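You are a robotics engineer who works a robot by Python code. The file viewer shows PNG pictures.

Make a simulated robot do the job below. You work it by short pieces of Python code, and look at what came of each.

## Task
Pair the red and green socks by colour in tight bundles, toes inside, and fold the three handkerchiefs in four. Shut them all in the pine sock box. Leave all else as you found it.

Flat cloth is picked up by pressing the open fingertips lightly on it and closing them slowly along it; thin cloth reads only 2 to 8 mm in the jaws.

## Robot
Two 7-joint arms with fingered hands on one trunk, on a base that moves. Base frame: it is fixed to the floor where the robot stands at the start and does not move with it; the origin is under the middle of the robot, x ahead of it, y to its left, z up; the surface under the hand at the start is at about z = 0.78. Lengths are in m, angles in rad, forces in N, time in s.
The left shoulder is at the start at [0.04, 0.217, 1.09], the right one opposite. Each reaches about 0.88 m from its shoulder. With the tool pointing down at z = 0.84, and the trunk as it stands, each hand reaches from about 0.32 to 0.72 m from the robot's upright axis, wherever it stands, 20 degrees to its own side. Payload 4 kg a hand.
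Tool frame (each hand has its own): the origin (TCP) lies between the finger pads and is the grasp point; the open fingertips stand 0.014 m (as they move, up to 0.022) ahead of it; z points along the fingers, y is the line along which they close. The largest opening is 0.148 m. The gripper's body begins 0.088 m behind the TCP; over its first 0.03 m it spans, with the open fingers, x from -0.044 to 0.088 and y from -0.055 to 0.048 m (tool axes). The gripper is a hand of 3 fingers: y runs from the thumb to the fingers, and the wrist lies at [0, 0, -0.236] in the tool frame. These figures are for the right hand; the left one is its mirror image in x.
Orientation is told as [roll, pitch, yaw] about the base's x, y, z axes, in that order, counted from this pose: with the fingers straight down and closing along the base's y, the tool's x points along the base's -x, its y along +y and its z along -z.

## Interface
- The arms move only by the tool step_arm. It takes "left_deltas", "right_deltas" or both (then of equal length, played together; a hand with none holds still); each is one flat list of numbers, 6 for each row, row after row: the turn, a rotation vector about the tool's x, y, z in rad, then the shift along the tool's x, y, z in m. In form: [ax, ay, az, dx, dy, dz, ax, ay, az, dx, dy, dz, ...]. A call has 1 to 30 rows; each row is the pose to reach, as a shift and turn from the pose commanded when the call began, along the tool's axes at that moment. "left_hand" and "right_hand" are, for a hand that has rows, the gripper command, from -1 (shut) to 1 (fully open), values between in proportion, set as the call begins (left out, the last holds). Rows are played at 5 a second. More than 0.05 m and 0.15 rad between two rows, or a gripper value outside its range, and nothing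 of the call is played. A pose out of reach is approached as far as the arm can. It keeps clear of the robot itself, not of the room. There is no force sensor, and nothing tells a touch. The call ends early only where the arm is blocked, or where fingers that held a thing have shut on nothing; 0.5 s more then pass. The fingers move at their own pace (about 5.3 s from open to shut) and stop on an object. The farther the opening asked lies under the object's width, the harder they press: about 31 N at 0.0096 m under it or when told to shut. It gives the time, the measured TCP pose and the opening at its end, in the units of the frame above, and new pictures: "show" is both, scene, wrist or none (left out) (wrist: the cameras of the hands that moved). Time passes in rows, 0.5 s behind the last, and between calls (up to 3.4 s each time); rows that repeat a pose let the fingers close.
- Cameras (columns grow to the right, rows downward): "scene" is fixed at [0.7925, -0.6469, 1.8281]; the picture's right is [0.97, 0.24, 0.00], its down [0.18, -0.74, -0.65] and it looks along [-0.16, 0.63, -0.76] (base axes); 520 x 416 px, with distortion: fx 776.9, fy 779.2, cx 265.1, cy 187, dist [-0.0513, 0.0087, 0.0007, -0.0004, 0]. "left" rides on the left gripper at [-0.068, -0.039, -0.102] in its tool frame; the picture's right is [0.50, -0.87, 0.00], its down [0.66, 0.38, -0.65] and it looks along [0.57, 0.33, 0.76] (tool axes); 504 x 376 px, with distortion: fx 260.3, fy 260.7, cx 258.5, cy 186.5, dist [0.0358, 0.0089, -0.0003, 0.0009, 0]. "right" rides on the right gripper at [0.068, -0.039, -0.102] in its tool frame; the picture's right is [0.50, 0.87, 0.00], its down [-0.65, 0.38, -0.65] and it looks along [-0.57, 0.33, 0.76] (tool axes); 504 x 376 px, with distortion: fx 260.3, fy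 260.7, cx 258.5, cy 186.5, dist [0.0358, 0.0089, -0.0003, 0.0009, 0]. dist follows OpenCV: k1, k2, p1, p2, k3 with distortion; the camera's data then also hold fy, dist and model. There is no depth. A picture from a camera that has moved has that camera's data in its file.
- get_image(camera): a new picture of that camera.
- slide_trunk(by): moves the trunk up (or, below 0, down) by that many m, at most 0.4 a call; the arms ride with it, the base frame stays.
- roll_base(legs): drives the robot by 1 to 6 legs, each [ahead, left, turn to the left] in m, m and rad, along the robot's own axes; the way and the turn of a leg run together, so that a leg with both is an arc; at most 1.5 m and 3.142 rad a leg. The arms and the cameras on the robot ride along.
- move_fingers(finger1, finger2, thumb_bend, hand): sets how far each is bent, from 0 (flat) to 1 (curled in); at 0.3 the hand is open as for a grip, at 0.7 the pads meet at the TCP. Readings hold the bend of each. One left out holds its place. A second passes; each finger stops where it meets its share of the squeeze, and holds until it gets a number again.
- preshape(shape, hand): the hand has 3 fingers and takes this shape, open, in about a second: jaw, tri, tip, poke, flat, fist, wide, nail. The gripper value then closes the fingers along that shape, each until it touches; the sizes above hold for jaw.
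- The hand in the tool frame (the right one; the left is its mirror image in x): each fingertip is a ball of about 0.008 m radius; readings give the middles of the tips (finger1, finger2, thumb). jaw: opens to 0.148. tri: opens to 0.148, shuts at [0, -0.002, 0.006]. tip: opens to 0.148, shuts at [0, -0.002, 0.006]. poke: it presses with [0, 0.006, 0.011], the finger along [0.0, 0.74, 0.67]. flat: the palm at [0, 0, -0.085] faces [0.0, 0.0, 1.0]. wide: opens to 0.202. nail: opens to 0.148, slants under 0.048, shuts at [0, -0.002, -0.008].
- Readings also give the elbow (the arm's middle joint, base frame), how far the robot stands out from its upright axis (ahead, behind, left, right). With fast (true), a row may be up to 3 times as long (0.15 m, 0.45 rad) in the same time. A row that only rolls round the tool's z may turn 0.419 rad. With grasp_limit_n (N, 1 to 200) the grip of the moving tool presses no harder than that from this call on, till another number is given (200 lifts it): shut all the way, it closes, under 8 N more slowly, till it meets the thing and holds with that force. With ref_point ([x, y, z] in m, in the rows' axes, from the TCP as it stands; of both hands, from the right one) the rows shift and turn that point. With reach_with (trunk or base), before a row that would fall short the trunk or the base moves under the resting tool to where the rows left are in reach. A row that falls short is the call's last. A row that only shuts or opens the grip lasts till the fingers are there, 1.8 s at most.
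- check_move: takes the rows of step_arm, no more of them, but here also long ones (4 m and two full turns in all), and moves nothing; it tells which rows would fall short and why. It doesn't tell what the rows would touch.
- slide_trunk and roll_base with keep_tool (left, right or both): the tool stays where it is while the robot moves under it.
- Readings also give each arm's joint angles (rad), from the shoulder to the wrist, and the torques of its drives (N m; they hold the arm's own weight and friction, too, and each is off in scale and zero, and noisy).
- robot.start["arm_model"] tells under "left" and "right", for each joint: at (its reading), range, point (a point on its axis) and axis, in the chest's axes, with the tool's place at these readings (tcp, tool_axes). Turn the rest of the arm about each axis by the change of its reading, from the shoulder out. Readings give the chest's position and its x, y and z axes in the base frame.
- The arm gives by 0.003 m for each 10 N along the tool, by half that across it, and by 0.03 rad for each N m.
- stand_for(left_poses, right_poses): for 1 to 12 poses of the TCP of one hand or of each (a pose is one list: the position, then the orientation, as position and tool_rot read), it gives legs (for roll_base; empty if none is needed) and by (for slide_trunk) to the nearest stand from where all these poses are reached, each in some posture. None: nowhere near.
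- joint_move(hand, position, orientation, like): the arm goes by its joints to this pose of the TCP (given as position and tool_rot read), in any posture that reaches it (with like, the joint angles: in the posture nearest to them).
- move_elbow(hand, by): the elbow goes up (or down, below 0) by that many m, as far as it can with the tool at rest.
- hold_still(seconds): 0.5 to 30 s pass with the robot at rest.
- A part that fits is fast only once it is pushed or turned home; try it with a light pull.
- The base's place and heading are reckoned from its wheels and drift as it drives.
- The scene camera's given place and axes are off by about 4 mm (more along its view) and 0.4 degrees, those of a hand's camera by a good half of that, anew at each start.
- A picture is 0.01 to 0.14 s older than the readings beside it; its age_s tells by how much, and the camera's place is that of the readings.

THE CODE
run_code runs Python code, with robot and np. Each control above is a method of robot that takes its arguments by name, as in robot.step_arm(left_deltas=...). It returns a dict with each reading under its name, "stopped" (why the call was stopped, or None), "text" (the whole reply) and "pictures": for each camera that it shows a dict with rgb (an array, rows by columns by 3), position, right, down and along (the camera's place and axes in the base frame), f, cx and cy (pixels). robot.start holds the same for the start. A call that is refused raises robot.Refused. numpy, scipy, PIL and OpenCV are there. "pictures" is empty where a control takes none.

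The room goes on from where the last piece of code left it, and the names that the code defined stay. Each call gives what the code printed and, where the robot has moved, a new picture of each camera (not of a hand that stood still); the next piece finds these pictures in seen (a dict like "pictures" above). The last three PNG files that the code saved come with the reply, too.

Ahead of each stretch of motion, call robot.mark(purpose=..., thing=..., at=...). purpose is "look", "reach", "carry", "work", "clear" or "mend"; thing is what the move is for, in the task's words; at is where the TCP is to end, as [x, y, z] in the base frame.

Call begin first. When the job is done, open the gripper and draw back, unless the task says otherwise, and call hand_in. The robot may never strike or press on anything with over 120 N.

Request:
begin()

```text
The code runs in /workdir/runs/start0.
t: 0.0
left_position: [0.4552, 0.2841, 0.9535]
left_tool_rot: [-0.002, 0.002, 0.0]
left_gripper_width: 0.148
left_shape: jaw
left_bend: [0.3, 0.3, 0.3]
left_fingertips: [[-0.0714, 0.0409, 0.0056], [0.0704, 0.0414, 0.006], [-0.0002, -0.0817, 0.006]]
left_joint angles: [1.663, 0.935, -1.379, 1.909, -2.246, 2.262, -1.391]
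left_joint torques: [15.6, -0.22, 5.92, -1.11, 0.06, -0.08, -0.07]
left_elbow: [0.279, 0.493, 1.118]
right_position: [0.4435, -0.0883, 1.0087]
right_tool_rot: [0.0, 0.004, -0.002]
right_gripper_width: 0.148
right_shape: jaw
right_bend: [0.3, 0.3, 0.3]
right_fingertips: [[0.0712, 0.041, 0.0056], [-0.0708, 0.0413, 0.0063], [-0.0007, -0.082, 0.0064]]
right_joint angles: [1.845, 0.464, -1.447, 1.833, -2.021, 2.161, 2.229]
right_joint torques: [16.55, -0.65, 6.74, -0.98, -0.14, 0.07, -0.15]
right_elbow: [0.366, -0.354, 1.185]
trunk travel left (down, up): [-0.26, 0.246]
robot x, y, heading: [0.0021, -0.0034, 0.001]
stands out: [0.55, 0.28, 0.57, 0.42]
chest position: [0.0049, 0.001, 1.0952]
chest axes: [[1.0, 0.0, -0.0045], [0.0, 1.0, -0.0009], [0.0045, 0.0009, 1.0]]
at 0 s; pictures: scene, right, left
```

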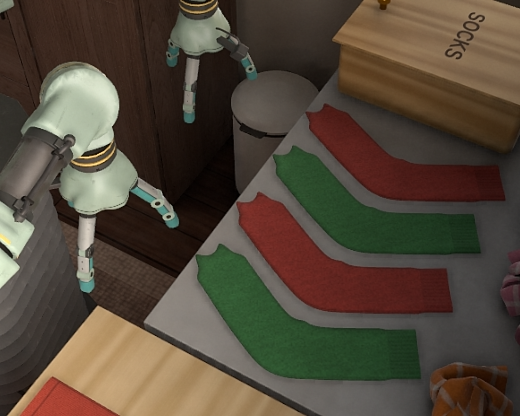

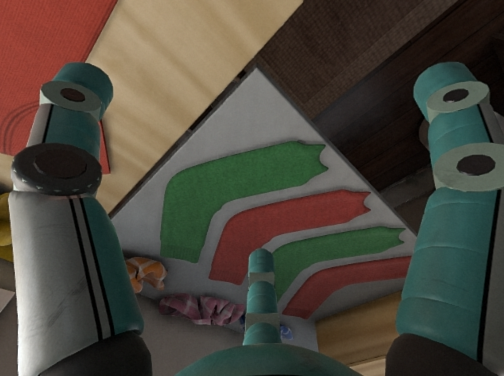

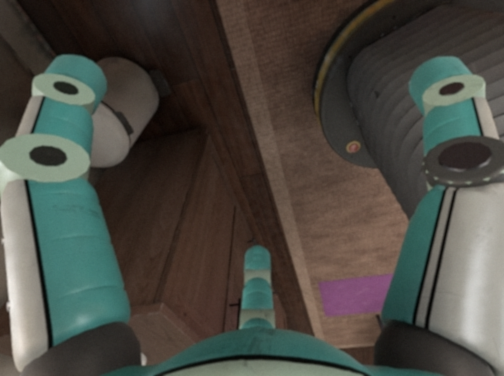

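```python
import numpy as np, cv2
from PIL import Image
print(robot.start.keys())
print(robot.start['text'])
for k,p in robot.start['pictures'].items():
    print(k,{a:(b if a!='rgb' else b.shape) for a,b in p.items()})
    Image.fromarray(p['rgb']).resize((p['rgb'].shape[1]*3,p['rgb'].shape[0]*3),Image.LANCZOS).save(f'{k}0.png')
print(robot.start['arm_model'])
print([m for m in dir(robot) if not m.startswith('_')])
```

```text
dict_keys(['stopped', 'text', 't', 'left_position', 'left_tool_rot', 'left_gripper_width', 'left_shape', 'left_bend', 'left_fingertips', 'left_joint angles', 'left_joint torques', 'left_elbow', 'right_position', 'right_tool_rot', 'right_gripper_width', 'right_shape', 'right_bend', 'right_fingertips', 'right_joint angles', 'right_joint torques', 'right_elbow', 'trunk travel left (down, up)', 'robot x, y, heading', 'stands out', 'chest position', 'chest axes', 'pictures', 'arm_model'])
t: 0.0
left_position: [0.4552, 0.2841, 0.9535]
left_tool_rot: [-0.002, 0.002, 0.0]
left_gripper_width: 0.148
left_shape: jaw
left_bend: [0.3, 0.3, 0.3]
left_fingertips: [[-0.0714, 0.0409, 0.0056], [0.0704, 0.0414, 0.006], [-0.0002, -0.0817, 0.006]]
left_joint angles: [1.663, 0.935, -1.379, 1.909, -2.246, 2.262, -1.391]
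left_joint torques: [15.6, -0.22, 5.92, -1.11, 0.06, -0.08, -0.07]
left_elbow: [0.279, 0.493, 1.118]
right_position: [0.4435, -0.0883, 1.0087]
right_tool_rot: [0.0, 0.004, -0.002]
right_gripper_width: 0.148
right_shape: jaw
right_bend: [0.3, 0.3, 0.3]
right_fingertips: [[0.0712, 0.041, 0.0056], [-0.0708, 0.0413, 0.0063], [-0.0007, -0.082, 0.0064]]
right_joint angles: [1.845, 0.464, -1.447, 1.833, -2.021, 2.161, 2.229]
right_joint torques: [16.55, -0.65, 6.74, -0.98, -0.14, 0.07, -0.15]
right_elbow: [0.366, -0.354, 1.185]
trunk travel left (down, up): [-0.26, 0.246]
robot x, y, heading: [0.0021, -0.0034, 0.001]
stands out: [0.55, 0.28, 0.57, 0.42]
chest position: [0.0049, 0.001, 1.0952]
chest axes: [[1.0, 0.0, -0.0045], [0.0, 1.0, -0.0009], [0.0045, 0.0009, 1.0]]
scene {'position': array([ 0.7925, -0.6469,  1.8281]), 'right': array([0.9704, 0.2416, 0.    ]), 'down': array([ 0.184 , -0.7391, -0.648 ]), 'along': array([-0.1566,  0.6288, -0.7616]), 'f': 776.9, 'cx': 265.1, 'cy': 187.0, 'fy': 779.2, 'dist': array([-0.0513,  0.0087,  0.0007, -0.0004,  0.    ]), 'model': 'radial', 'age_s': 0.079, 'rgb': (416, 520, 3)}
right {'position': array([ 0.375 , -0.1271,  1.1111]), 'right': array([-0.4983,  0.8671,  0.0011]), 'down': array([0.657 , 0.3768, 0.653 ]), 'along': array([ 0.5657,  0.3261, -0.7573]), 'f': 260.3, 'cx': 258.5, 'cy': 186.5, 'fy': 260.7, 'dist': array([ 0.0358,  0.0089, -0.0003,  0.0009,  0.    ]), 'model': 'radial', 'age_s': 0.026, 'rgb': (376, 504, 3)}
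left {'position': array([0.5241, 0.2443, 1.0552]), 'right': array([-0.4995, -0.8664,  0.0016]), 'down': array([-0.6554,  0.379 ,  0.6532]), 'along': array([-0.5665,  0.3253, -0.7572]), 'f': 260.3, 'cx': 258.5, 'cy': 186.5, 'fy': 260.7, 'dist': array([ 0.0358,  0.0089, -0.0003,  0.0009,  0.    ]), 'model': 'radial', 'age_s': 0.032, 'rgb': (376, 504, 3)}
{'left': {'at': [1.664, 0.93637, -1.37864, 1.90974, -2.24537, 2.26247, -1.3912], 'range': [[-1.15192, 2.96706], [-0.40143, 2.56563], [-2.56563, 2.56563], [0.03491, 2.51327], [-2.86234, 2.86234], [-2.86234, 2.86234], [-3.00197, 3.00197]], 'point': [[0.0351, 0.1455, -0.0049], [0.0351, 0.2156, -0.0048], [0.0998, 0.3039, 0.0016], [0.2737, 0.4923, 0.0246], [0.345, 0.4367, 0.0495], [0.4448, 0.2824, 0.0933], [0.4453, 0.2824, 0.0383]], 'axis': [[0.0, -1.0, -0.0009], [-0.0975, -0.0009, 0.9952], [-0.5899, -0.8054, -0.0585], [0.2488, -0.1123, -0.962], [-0.5284, 0.8167, -0.232], [0.1501, 0.852, 0.5015], [-0.0076, -0.0002, 1.0]], 'slides': [False, False, False, False, False, False, False], 'tcp': [0.4466, 0.2825, -0.1424], 'tool_axes': [[-1.0, -0.0009, -0.0076], [-0.0009, 1.0, 0.0002], [0.0076, 0.0002, -1.0]]}, 'right': {'at': [1.84446, 0.46478, -1.44705, 1.83172, -2.02092, 2.16072, 2.22791], 'range': [[-1.15192, 2.96706], [-0.40143, 2.56563], [-2.56563, 2.56563], [0.03491, 2.51327], [-2.86234, 2.86234], [-2.86234, 2.86234], [-3.00197, 3.00197]], 'point': [[0.0351, -0.1474, -0.0051], [0.0351, -0.2175, -0.0052], [0.1293, -0.2666, 0.0216], [0.3609, -0.3546, 0.0915], [0.403, -0.2743, 0.1157], [0.433, -0.0906, 0.1478], [0.4334, -0.0905, 0.0928]], 'axis': [[0.0, -1.0, -0.0009], [0.2746, 0.0008, -0.9616], [0.8595, -0.4485, 0.245], [-0.3256, -0.1111, 0.9389], [0.1588, 0.9725, 0.1701], [-0.5246, 0.6877, -0.5018], [0.0062, 0.0023, -1.0]], 'slides':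 [False, False, False, False, False, False, False], 'tcp': [0.4345, -0.0901, -0.0879], 'tool_axes': [[-1.0, 0.0019, -0.0062], [0.0018, 1.0, 0.0023], [0.0062, 0.0023, -1.0]]}}
['Refused', 'start']
at 0 s; pictures: scene0.png, right0.png, left0.png
```

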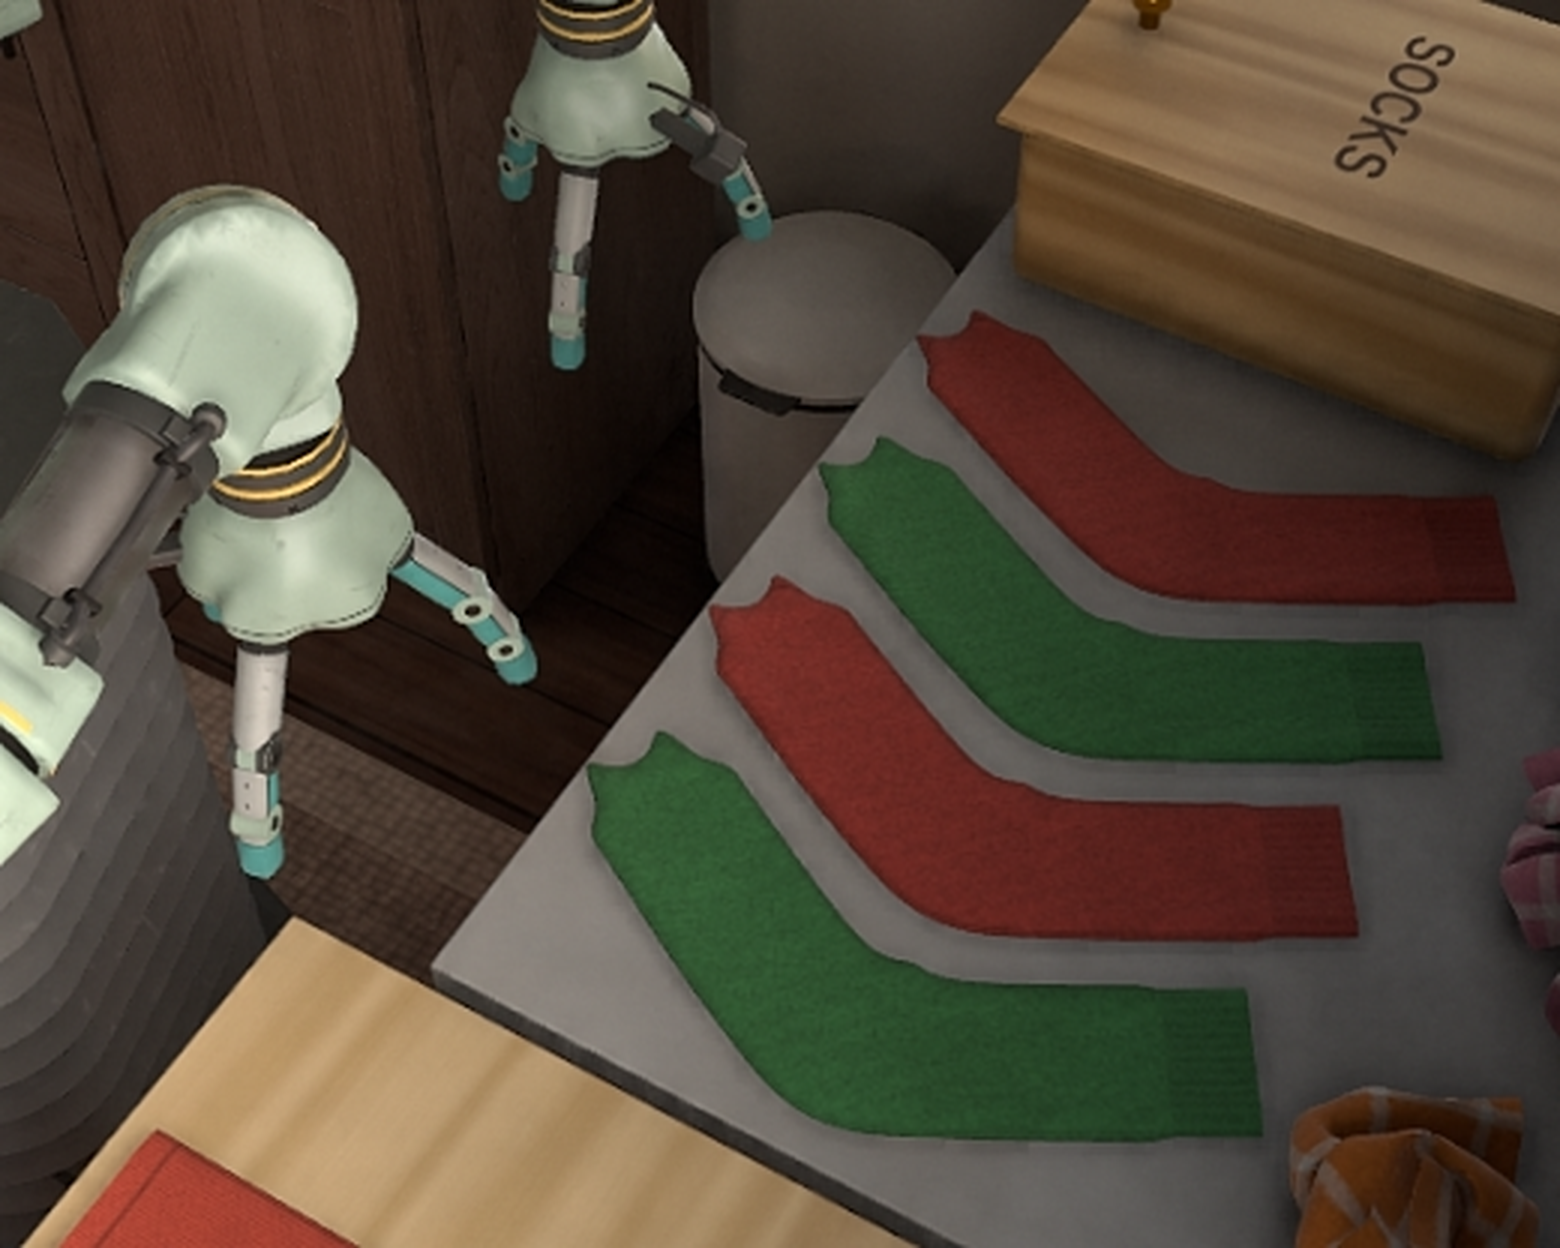

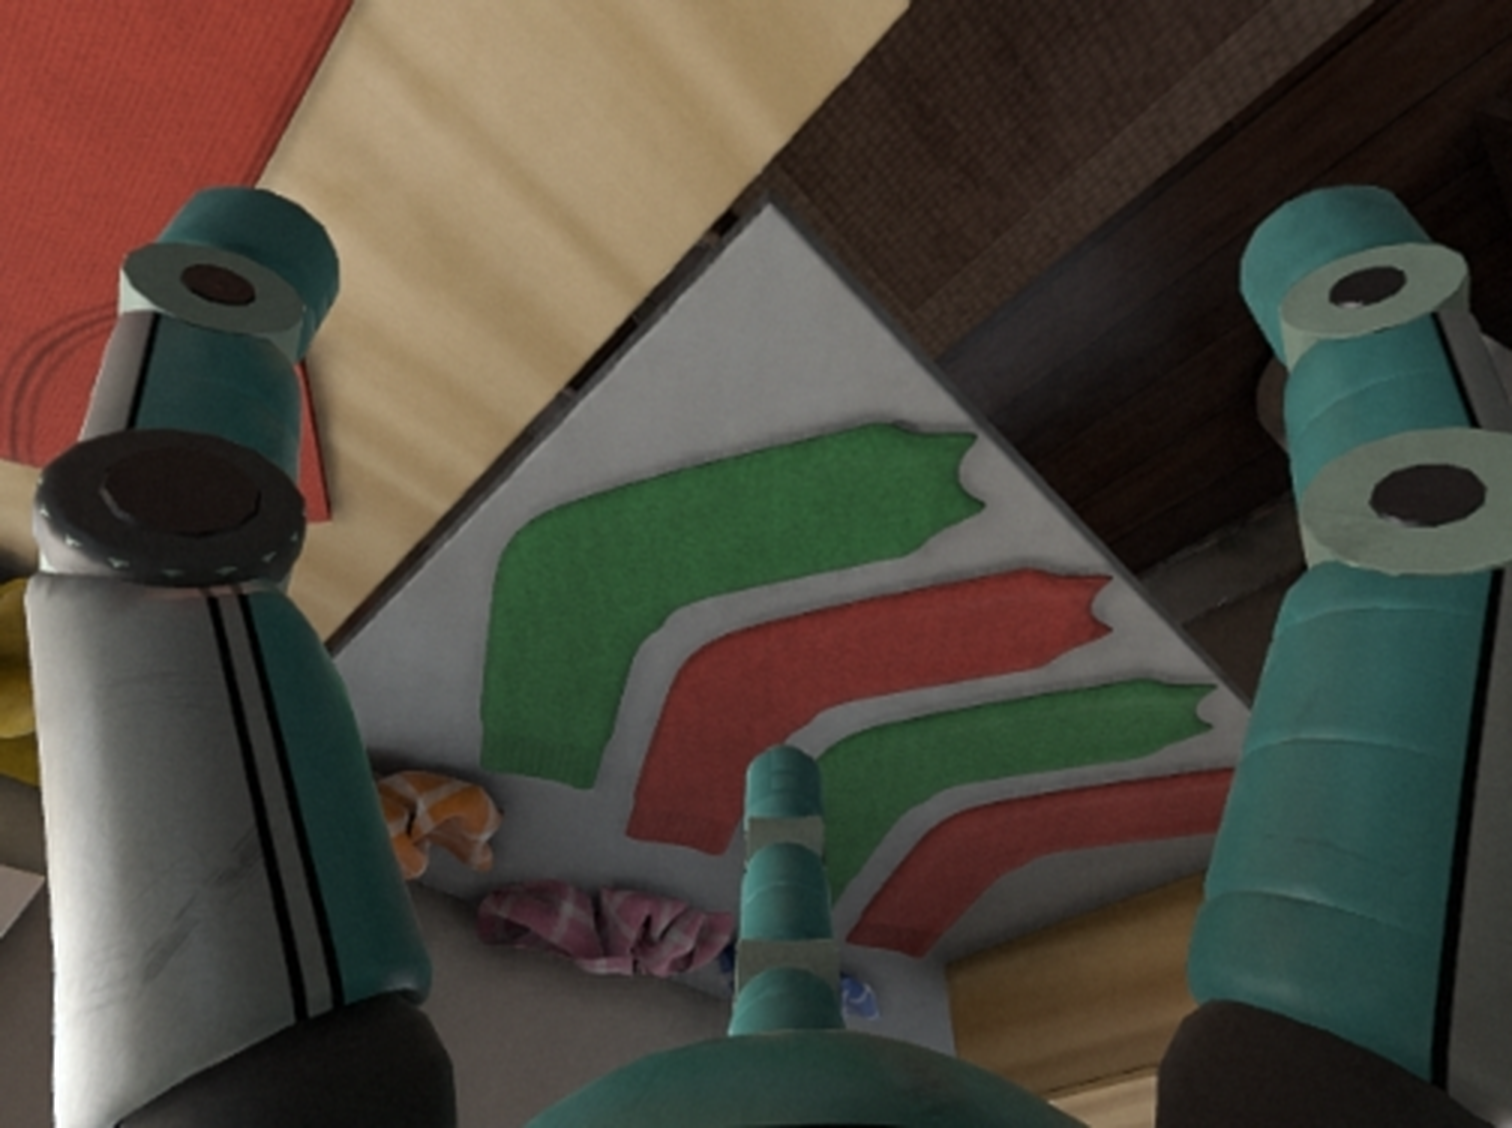

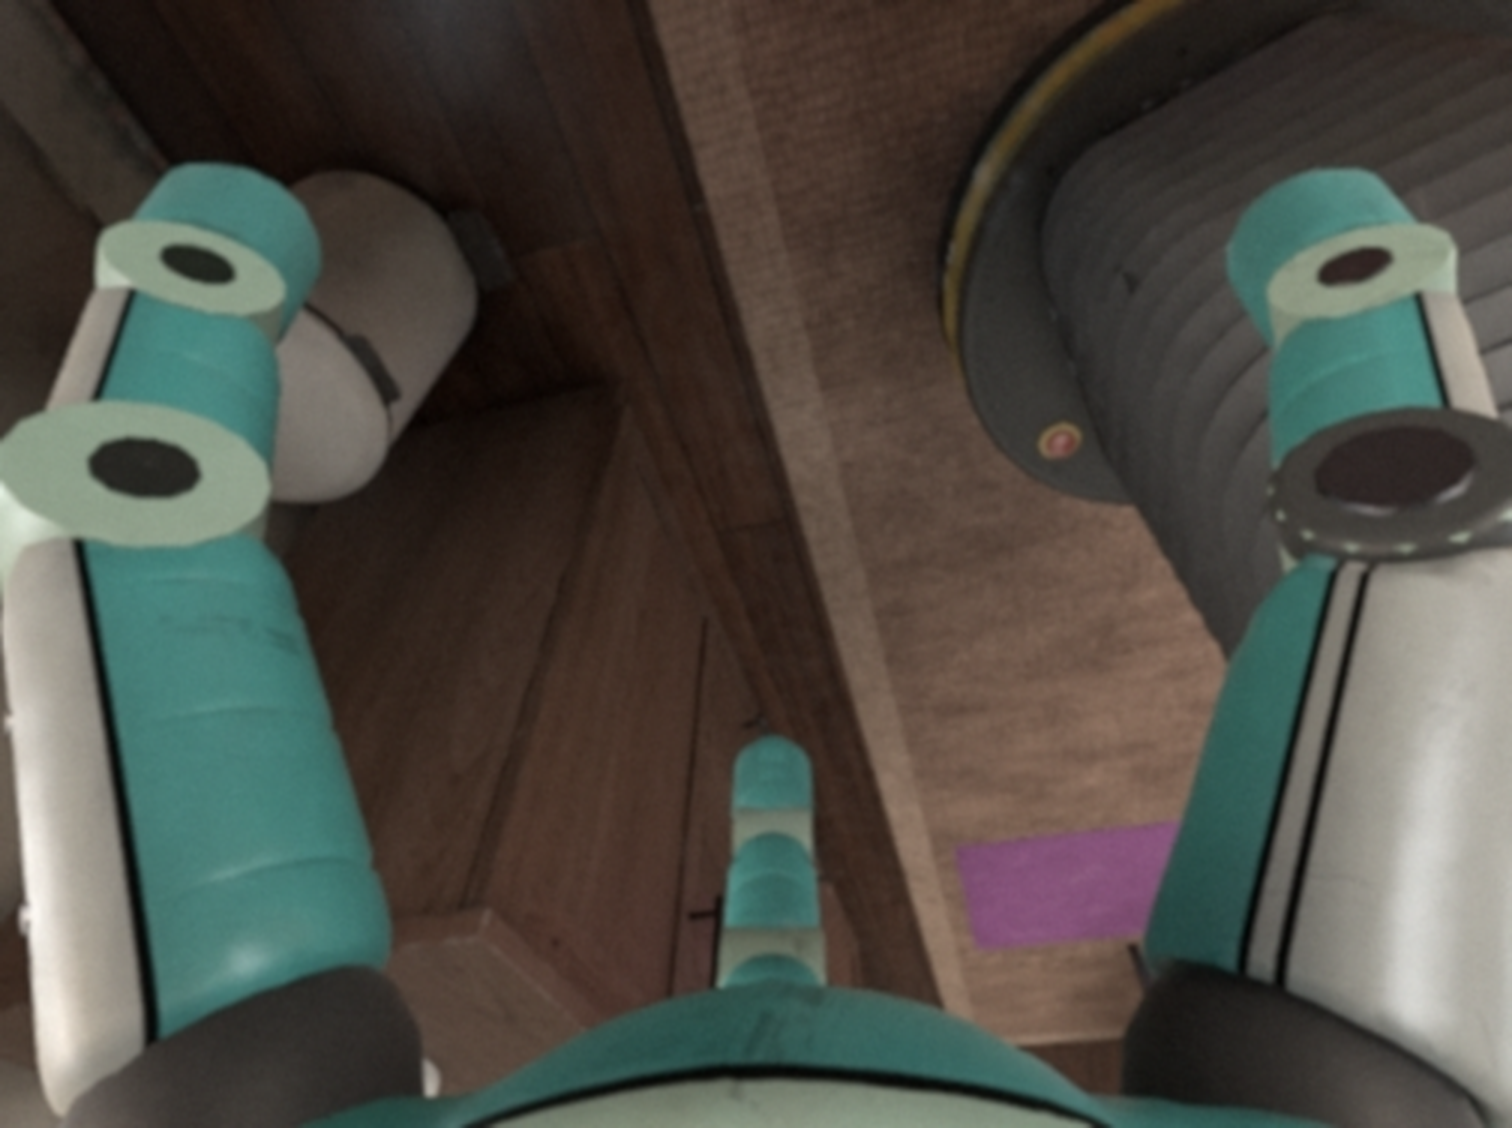

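```python
from scipy.spatial.transform import Rotation as Rot
from PIL import ImageDraw
np.set_printoptions(precision=4,suppress=True,linewidth=160)
def Kof(p): return np.array([[p['f'],0,p['cx']],[0,p.get('fy',p['f']),p['cy']],[0,0,1.]])
def Rof(p): return np.array([p['right'],p['down'],p['along']])
def ray(p,uv):
    n=cv2.undistortPoints(np.array(uv,float).reshape(-1,1,2),Kof(p),np.array(p['dist'],float)).reshape(-1,2)
    d=np.c_[n,np.ones(len(n))]@Rof(p)
    return d/np.linalg.norm(d,axis=1,keepdims=True)
def onz(p,uv,z):
    d=ray(p,uv); o=np.array(p['position'])
    t=(z-o[2])/d[:,2]
    r=o+d*t[:,None]
    return r[0] if np.ndim(uv)==1 else r
def proj(p,X):
    X=np.array(X,float); s=X.ndim
    c=(X.reshape(-1,3)-p['position'])@Rof(p).T
    z=np.where(c[:,2]>1e-3,c[:,2],np.nan)
    x=c[:,0]/z;y=c[:,1]/z
    k1,k2,p1,p2,k3=p['dist']; r2=x*x+y*y
    f=1+k1*r2+k2*r2**2+k3*r2**3
    xd=x*f+2*p1*x*y+p2*(r2+2*x*x); yd=y*f+p1*(r2+2*y*y)+2*p2*x*y
    r=np.c_[p['f']*xd+p['cx'],p.get('fy',p['f'])*yd+p['cy']]
    return r[0] if s==1 else r
def tri(obs):
    A=np.zeros((3,3));b=np.zeros(3)
    for p,uv in obs:
        d=ray(p,uv)[0];M=np.eye(3)-np.outer(d,d);A+=M;b+=M@p['position']
    X=np.linalg.solve(A,b)
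    return X,[np.round(proj(p,X)-np.array(uv),1) for p,uv in obs]
def ortho(p,z,x0,x1,y0,y1,res=0.001,grid=0.05,name=None,gain=1.0):
    # picture: up=+x, left=+y
    xs=np.arange(x1,x0,-res);ys=np.arange(y1,y0,-res)
    XX,YY=np.meshgrid(xs,ys,indexing='ij')
    uv=proj(p,np.c_[XX.ravel(),YY.ravel(),np.full(XX.size,z)]).reshape(len(xs),len(ys),2)
    uv=np.nan_to_num(uv,nan=-10).astype(np.float32)
    im=cv2.remap(p['rgb'],uv[...,0],uv[...,1],cv2.INTER_CUBIC)
    im=np.clip(255*(im/255.)**(1/gain),0,255).astype(np.uint8)
    I=Image.fromarray(im);D=ImageDraw.Draw(I,'RGBA')
    if grid:
        for x in np.arange(np.ceil(x0/grid)*grid,x1,grid):
            r=(x1-x)/res;D.line([(0,r),(I.width,r)],fill=(255,255,255,60));D.text((2,r-10),f'{x:.2f}',fill=(255,255,0,255))
        for y in np.arange(np.ceil(y0/grid)*grid,y1,grid):
            c=(y1-y)/res;D.line([(c,0),(c,I.height)],fill=(255,255,255,60));D.text((c+2,2),f'{y:.2f}',fill=(0,255,255,255))
    if name:I.save(name)
    return I
S0=robot.start['pictures']['scene'];R0=robot.start['pictures']['right'];L0=robot.start['pictures']['left']
def c3(u,v): return [(u+.5)/3-.5,(v+.5)/3-.5]
for n,a,b in [('corner',(433,966),(770,203)),('g1 horn a',(588,766),(977,435)),('g1 horn b',(661,732),(985,506)),('g1 cuff a',(1262,1135),(481,766)),('g1 cuffb',(1247,989),(592,788)),('r1 horn',(710,608),(1111,577)),('r1 cuff',(1358,935),(626,833)),('g2 horn',(820,465),(1216,685)),('r2 cuff',(1516,601),(846,941)),('r2cuffb',(1495,496),(921,956)),('box bottom',(1515,460),(950,962))]:
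    print(n,*tri([(S0,c3(*a)),(R0,c3(*b))]))
```

```text
corner [ 0.4602 -0.0829  0.7712] [array([ 2. , -1.9]), array([-1.5, -3.5])]
g1 horn a [0.5013 0.0542 0.7803] [array([ 1., -3.]), array([-2.4, -2.6])]
g1 horn b [0.5334 0.086  0.78  ] [array([ 0.7, -2.9]), array([-2.3, -2.1])]
g1 cuff a [ 0.8891 -0.0773  0.7809] [array([ 1.5, -3.8]), array([-1.8, -2.1])]
g1 cuffb [ 0.8709 -0.0003  0.7849] [array([ 1.1, -3.5]), array([-1.7, -1.9])]
r1 horn [0.5362 0.1755 0.7839] [array([ 0. , -2.9]), array([-2.6, -1.8])]
r1 cuff [0.9236 0.048  0.7803] [array([ 0.8, -3.2]), array([-1.4, -1.6])]
g2 horn [0.571  0.2993 0.784 ] [array([-0.5, -2.4]), array([-2.4, -1.2])]
r2 cuff [0.9921 0.2973 0.7824] [array([-0. , -3.5]), array([-1.7, -1.6])]
r2cuffb [0.9747 0.3711 0.7874] [array([-0.2, -2.6]), array([-1.3, -1.2])]
box bottom [0.9865 0.4151 0.7785] [array([-0.3, -3.2]), array([-1.7, -1.5])]
at 0 s; pictures: none, as the robot has not moved
```

```python
ortho(S0,0.779,0.3,1.3,-0.35,0.85,res=0.001,name='o1.png',gain=1.3)
ortho(R0,0.779,0.1,1.4,-0.6,0.85,res=0.0012,name='o2.png',gain=1.3)
```

```text
at 0 s; pictures: o1.png, o2.png
```

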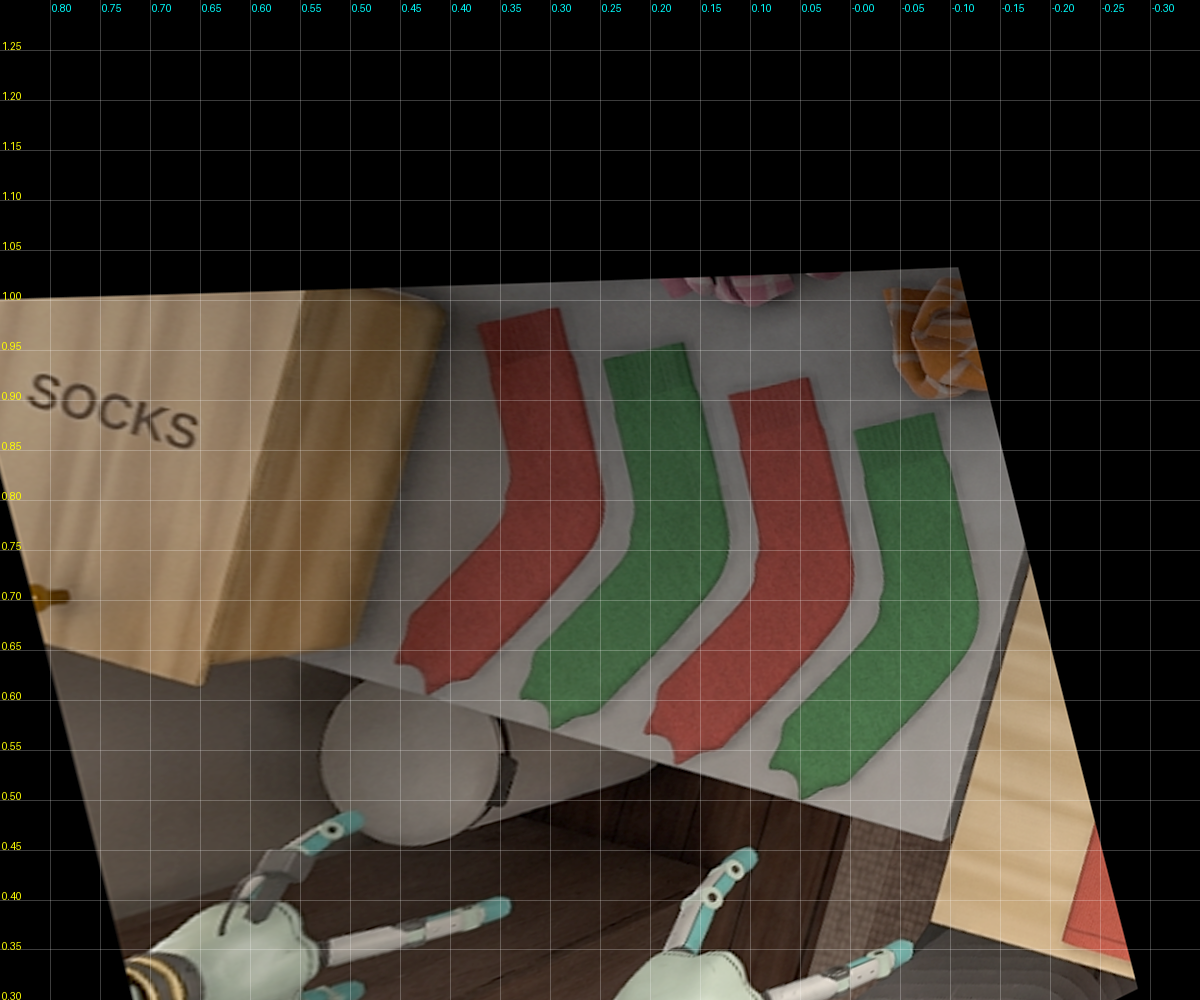

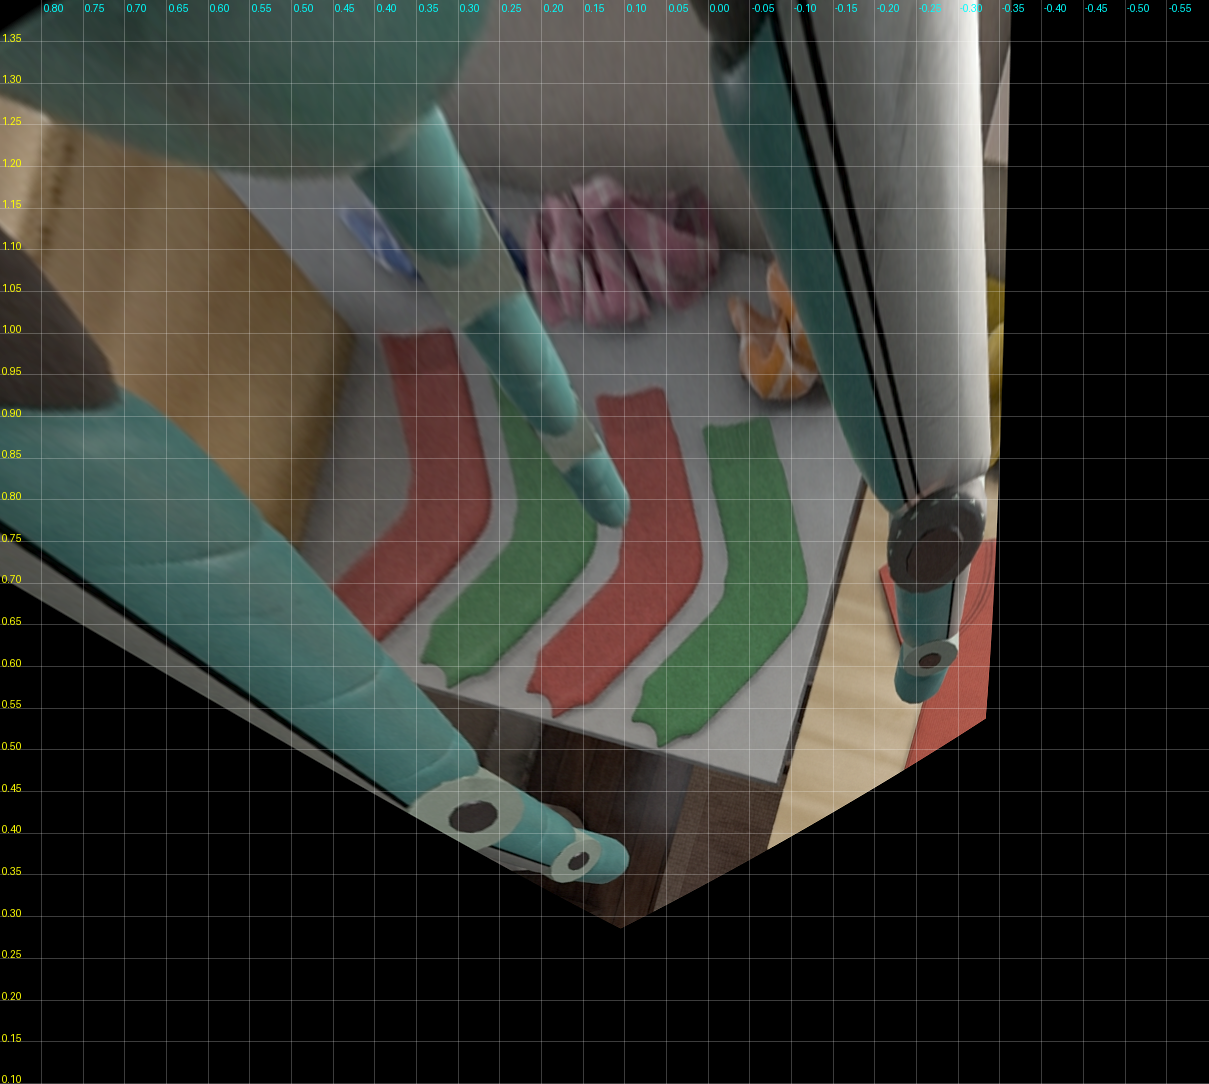

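```python
import datetime
ortho(L0,0.0,-0.6,1.4,-0.5,1.5,res=0.002,grid=0.1,name='o1.png',gain=1.8)
ortho(S0,0.0,-0.6,1.4,-0.2,1.8,res=0.002,grid=0.1,name='o2.png',gain=1.8)
ortho(R0,0.0,-0.2,1.8,-0.7,1.3,res=0.002,grid=0.1,name='o3.png',gain=2.0)
print(tri([(S0,c3(760,393)),(L0,c3(372,365))]))
for uv in [(433,966),(1010,210),(970,1247),(700,620)]: print(onz(S0,c3(*uv),0.779))
for uv in [(1018,272),(1515,460)]: print(onz(S0,c3(*uv),0.779))
for z in (0.88,0.9,0.92): print(z,onz(S0,c3(1020,135),z),onz(S0,c3(997,120),z),onz(S0,c3(1150,25),z))
```

```text
(array([0.4052, 0.7782, 0.3276]), [array([ 0.4, -0.2]), array([0.5, 0.2])])
[ 0.4607 -0.091   0.779 ]
[0.642  0.5582 0.779 ]
[ 0.7597 -0.1738  0.779 ]
[0.5333 0.1632 0.779 ]
[0.6585 0.4986 0.779 ]
[0.9874 0.4066 0.779 ]
0.88 [0.6496 0.5143 0.88  ] [0.6326 0.5254 0.88  ] [0.7133 0.6484 0.88  ]
0.9 [0.6526 0.4898 0.9   ] [0.636  0.5007 0.9   ] [0.715  0.6211 0.9   ]
0.92 [0.6556 0.4653 0.92  ] [0.6394 0.4759 0.92  ] [0.7166 0.5937 0.92  ]
at 0 s; pictures: o1.png, o2.png, o3.png
```

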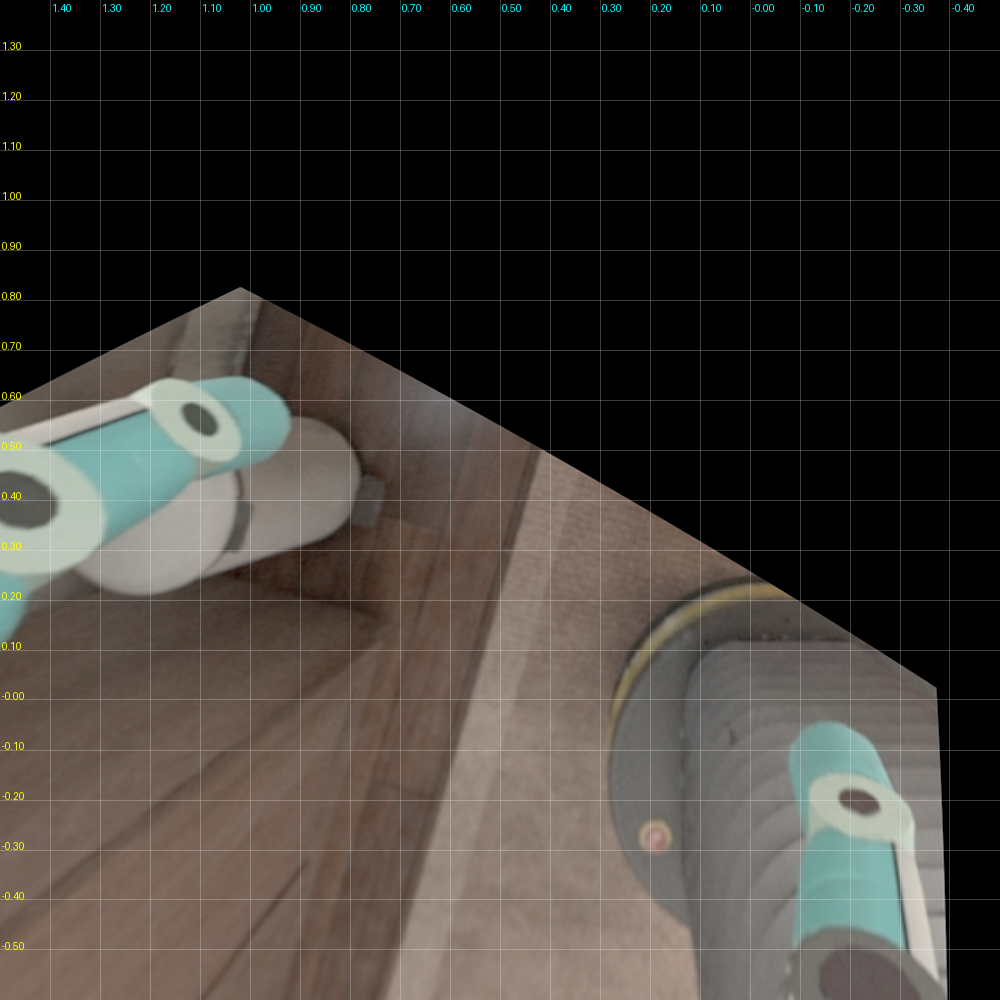

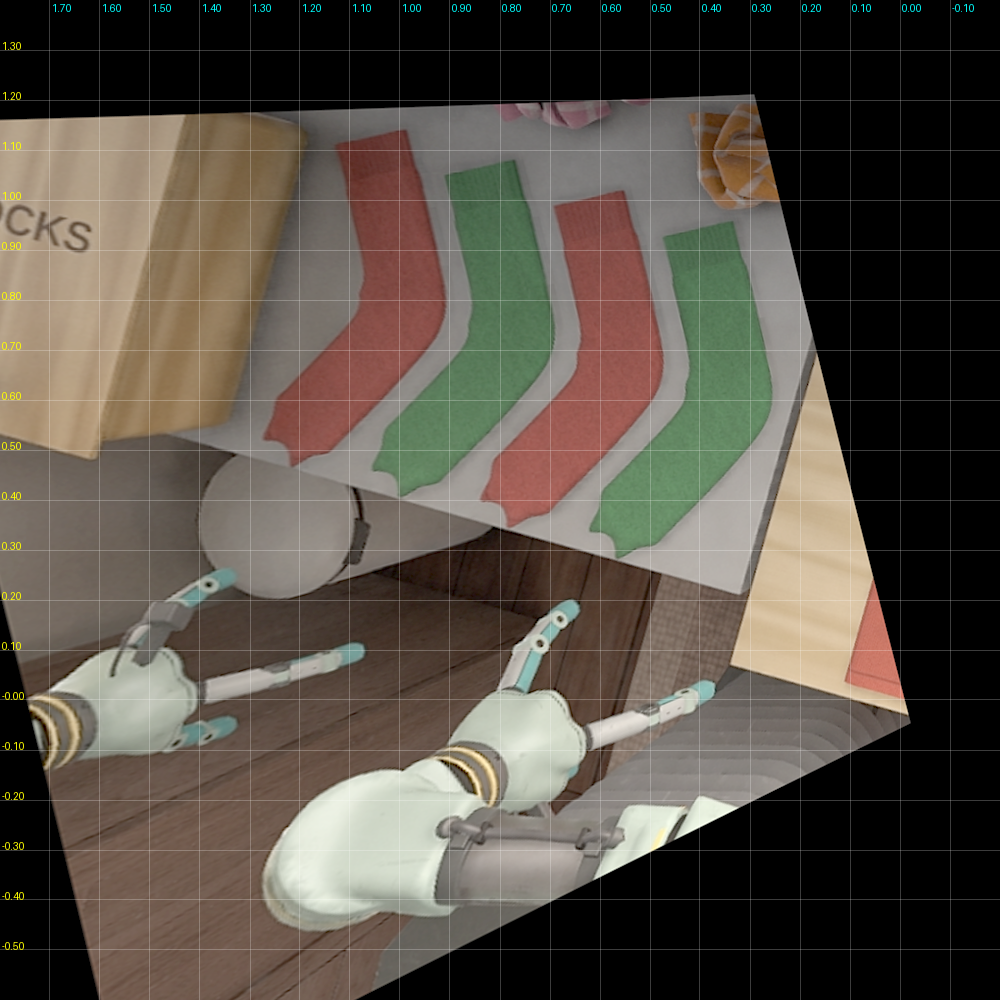

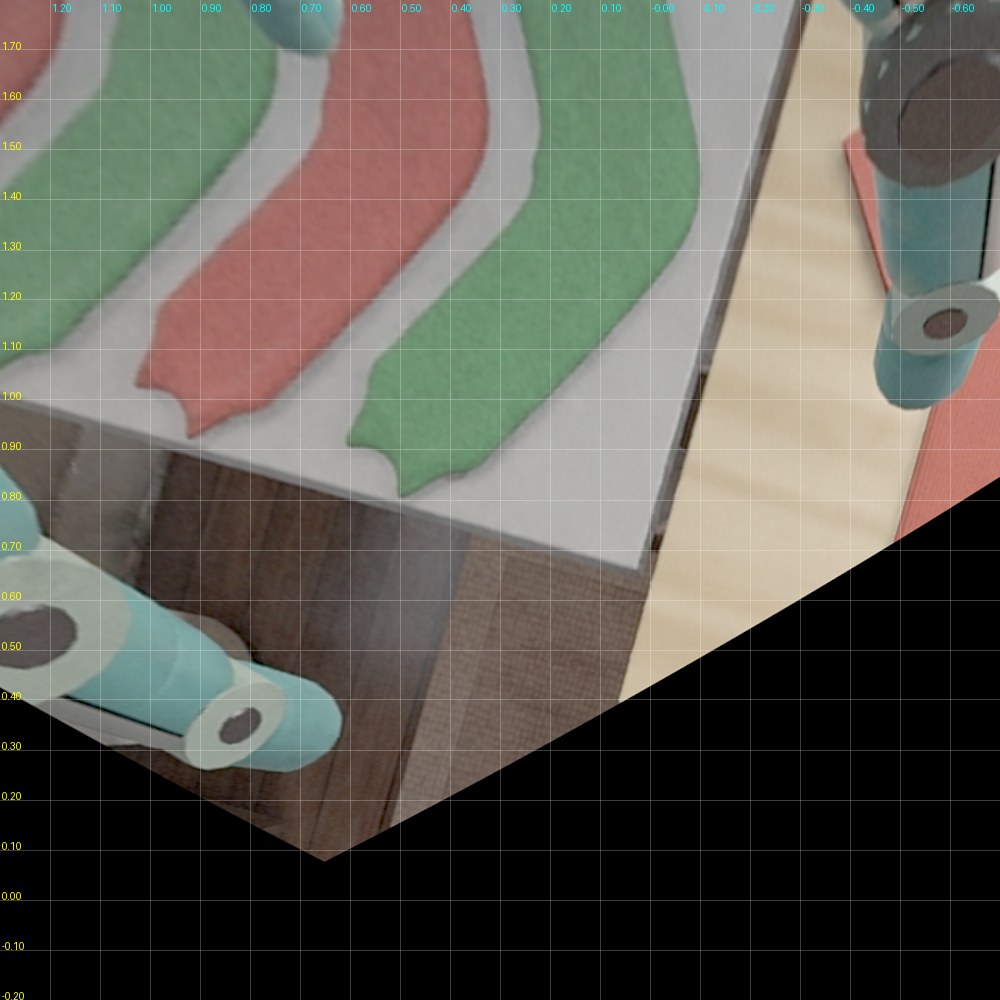

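```python
from scipy.spatial.transform import Slerp
RH=np.diag([-1.,1,-1])
def rpy2R(r): return Rot.from_euler('xyz',r).as_matrix()@RH
def R2rpy(R): return Rot.from_matrix(R@RH).as_euler('xyz')
TH=np.arctan2(-(0.642-0.4607),0.5582+0.091)   # table heading
O=np.array([0.4607,-0.091,0.])
RT=Rot.from_euler('z',TH).as_matrix()
ZT=0.779
def W(u,v,h=0.): return O+RT@np.array([u,v,ZT+h])      # table -> base
def T(X):
    r=(np.array(X)-O)@RT; r[...,2]-=ZT; return r
print(np.degrees(TH))
st=dict(robot.start)
cmd={h:(np.array(st[h+'_position']),rpy2R(st[h+'_tool_rot'])) for h in('left','right')}
def meas(h): return np.array(st[h+'_position']),rpy2R(st[h+'_tool_rot'])
def upd(r):
    for k,v in r.items():
        if k!='pictures': st[k]=v
    if r.get('stopped'): print('STOPPED:',r['stopped'])
    return r
def sync(hs=('left','right')):
    for h in hs: cmd[h]=meas(h)
def rows(h,poses):
    p0,R0_=cmd[h];out=[]
    for p,R in poses:
        out+=list(Rot.from_matrix(R0_.T@R).as_rotvec())+list(R0_.T@(p-p0))
    return [float(x) for x in out]
def dense(poses,rnd=0.0,n=40):
    P=[];Q=[]
    for (a,Ra),(b,Rb) in zip(poses[:-1],poses[1:]):
        rv=Rot.from_matrix(Ra.T@Rb).as_rotvec()
        for s in np.arange(n)/n:
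            P.append(a+(b-a)*s);Q.append(Ra@Rot.from_rotvec(rv*s).as_matrix())
    P.append(poses[-1][0]);Q.append(poses[-1][1])
    P=np.array(P)
    if rnd>0 and len(poses)>2:
        P2=P.copy()
        for k in range(1,len(poses)-1):
            la=np.linalg.norm(poses[k][0]-poses[k-1][0]);lb=np.linalg.norm(poses[k+1][0]-poses[k][0])
            if min(la,lb)<1e-4: continue
            ia=int(n*min(0.5,rnd/la));ib=int(n*min(0.5,rnd/lb))
            if ia<1 or ib<1: continue
            A,B,C=P[k*n-ia],P[k*n],P[k*n+ib]
            for i in range(-ia,ib+1):
                s=0.5+(0.5*i/ia if i<0 else 0.5*i/ib)
                P2[k*n+i]=(1-s)**2*A+2*s*(1-s)*B+s*s*C
        P=P2
    return P,Q
def plan(wps,v=0.04,w=0.13,rnd=0.04,nmin=2,ease=True):
    # wps: {hand:[(p,R),...]} ; equal numbers of waypoints are kept in step
    D={h:dense([cmd[h]]+list(x),rnd) for h,x in wps.items()}
    def cost(h):
        P,Q=D[h]
        dl=np.linalg.norm(np.diff(P,axis=0),axis=1)/v
        da=np.array([np.linalg.norm(Rot.from_matrix(a.T@b).as_rotvec()) for a,b in zip(Q[:-1],Q[1:])])/w
        return np.maximum(dl,da)+1e-6
    C={h:cost(h) for h in D}
    if len({len(c) for c in C.values()})==1:
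        m=np.max(list(C.values()),axis=0);C={h:m for h in C}
    tot=max(c.sum() for c in C.values())
    n=max(nmin,int(np.ceil(tot))+(2 if ease else 0))
    wt=np.ones(n)
    if ease and n>=4: wt[0]=wt[-1]=0.35;wt[1]=wt[-2]=0.75
    s=np.cumsum(wt)/wt.sum()
    out={}
    for h,(P,Q) in D.items():
        c=np.r_[0,np.cumsum(C[h])];c/=c[-1]
        idx=np.interp(s,c,np.arange(len(c)));L=[]
        for x in idx:
            i=min(int(x),len(P)-2);f=x-i
            L.append((P[i]*(1-f)+P[i+1]*f,Q[i]@Rot.from_rotvec(Rot.from_matrix(Q[i].T@Q[i+1]).as_rotvec()*f).as_matrix()))
        out[h]=L
    return out
def status(hs=('left','right')):
    for h in hs:
        p,R=meas(h)
        print(h,'T',T(p),'err mm',np.round((p-cmd[h][0])*1000,1),'rot err',round(np.linalg.norm(Rot.from_matrix(R.T@cmd[h][1]).as_rotvec()),3),'w',st[h+'_gripper_width'],'q',st[h+'_joint angles'],'elb',T(st[h+'_elbow']))
def play(pl,grip={},show=None,quiet=False,**kw):
    n=len(next(iter(pl.values())));i=0;r=None
    while i<n:
        j=min(n,i+30)
        for h in pl:
            for k in range(i,j):
                if np.linalg.norm(Rot.from_matrix(cmd[h][1].T@pl[h][k][1]).as_rotvec())>3.0: j=k;break
        a={h+'_deltas':rows(h,pl[h][i:j]) for h in pl}
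        if i==0:
            for h,g in grip.items(): a[h+'_hand']=float(g)
        if show and j==n: a['show']=show
        r=upd(robot.step_arm(**a,**kw))
        for h in pl: cmd[h]=pl[h][j-1]
        if r['stopped']:
            print(r['text']);status(pl.keys());sync(pl.keys());raise RuntimeError('stopped')
        i=j
    if not quiet: status(pl.keys())
    return r
def go(left=None,right=None,grip={},show=None,v=0.04,w=0.13,rnd=0.04,nmin=2,quiet=False,**kw):
    wps={h:(x if isinstance(x,list) else [x]) for h,x in(('left',left),('right',right)) if x is not None}
    return play(plan(wps,v,w,rnd,nmin),grip,show,quiet,**kw)
def chk(left=None,right=None):
    a={}
    for h,x in(('left',left),('right',right)):
        if x is not None: a[h+'_deltas']=rows(h,x if isinstance(x,list) else [x])
    r=robot.check_move(**a);print(r['text']);return r
def RD(yaw,tilt=0.,tdir=0.):
    # tool down, yaw (deg, table frame); fingers leaned by tilt deg so that they point toward azimuth tdir
    ax=np.array([np.sin(np.radians(tdir)),-np.cos(np.radians(tdir)),0])
    return RT@Rot.from_rotvec(ax*np.radians(tilt)).as_matrix()@Rot.from_euler('z',np.radians(yaw)).as_matrix()@RH
def mark(pu,th,at): robot.mark(purpose=pu,thing=th,at=[float(x) for x in at])
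def big(p,name,k=3,gain=1.2,box=None):
    im=np.clip(255*(p['rgb']/255.)**(1/gain),0,255).astype(np.uint8);I=Image.fromarray(im)
    if box: I=I.crop(box)
    I.resize((I.width*k,I.height*k),Image.LANCZOS).save(name)
print(RD(0,30,0)[:,2], T(cmd['left'][0]),T(cmd['right'][0]))
r=chk(left=[(np.array([0.46,0.28,1.02]),rpy2R([0,0,1.4])),(np.array([0.46,0.26,1.1]),rpy2R([0,0,2.9]))],right=[(np.array([0.45,-0.09,1.06]),rpy2R([0,0,0])),(np.array([0.46,-0.1,1.12]),rpy2R([0,0,0]))])
print(r.keys())
```

```text
-15.603283329327654
[ 0.4816 -0.1345 -0.866 ] [-0.1062  0.3598  0.1745] [-0.0173 -0.002   0.2297]
every row is in reach
left fingertips at the last pose, as now bent (base frame): [[0.38, 0.236, 1.093], [0.518, 0.202, 1.094], [0.478, 0.339, 1.094]]
right fingertips at the last pose, as now bent (base frame): [[0.387, -0.06, 1.113], [0.529, -0.06, 1.114], [0.458, -0.183, 1.113]]
dict_keys(['stopped', 'text', 'every row is in reach', 'left fingertips at the last pose, as now bent (base frame)', 'right fingertips at the last pose, as now bent (base frame)', 'pictures'])
at 0 s; pictures: scene
```

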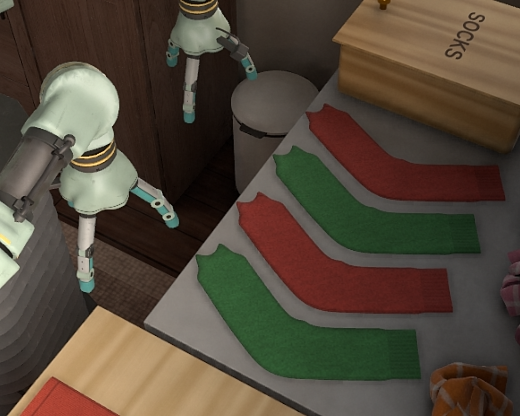

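```python
mark('look','handkerchiefs and sock box',[0.44,0.27,1.06])
r=go(left=[(np.array([0.45,0.28,1.01]),rpy2R([0,0,1.45])),(np.array([0.44,0.27,1.06]),rpy2R([0,0,2.9]))],right=[(np.array([0.445,-0.09,1.035]),rpy2R([0,0,0])),(np.array([0.447,-0.09,1.06]),rpy2R([0,0,0]))],show='both')
L1=r['pictures']['left'];R1=r['pictures']['right'];S1=r['pictures']['scene']
big(L1,'a.png',gain=1.4);big(R1,'b.png',gain=1.4)
```

```text
left T [-0.1183  0.3407  0.2808] err mm [-1.6 -1.  -0.2] rot err 0.002 w 0.148 q [1.93, 0.869, -1.401, 1.833, -2.197, 2.494, 1.398] elb [-0.3265  0.4975  0.407 ]
right T [-0.0146 -0.0039  0.2801] err mm [-1.4 -0.8 -0.9] rot err 0.005 w 0.148 q [1.955, 0.452, -1.449, 1.747, -1.974, 2.229, 2.135] elb [-0.0324 -0.2769  0.442 ]
at 6 s; pictures: scene, right, left, a.png, b.png
```

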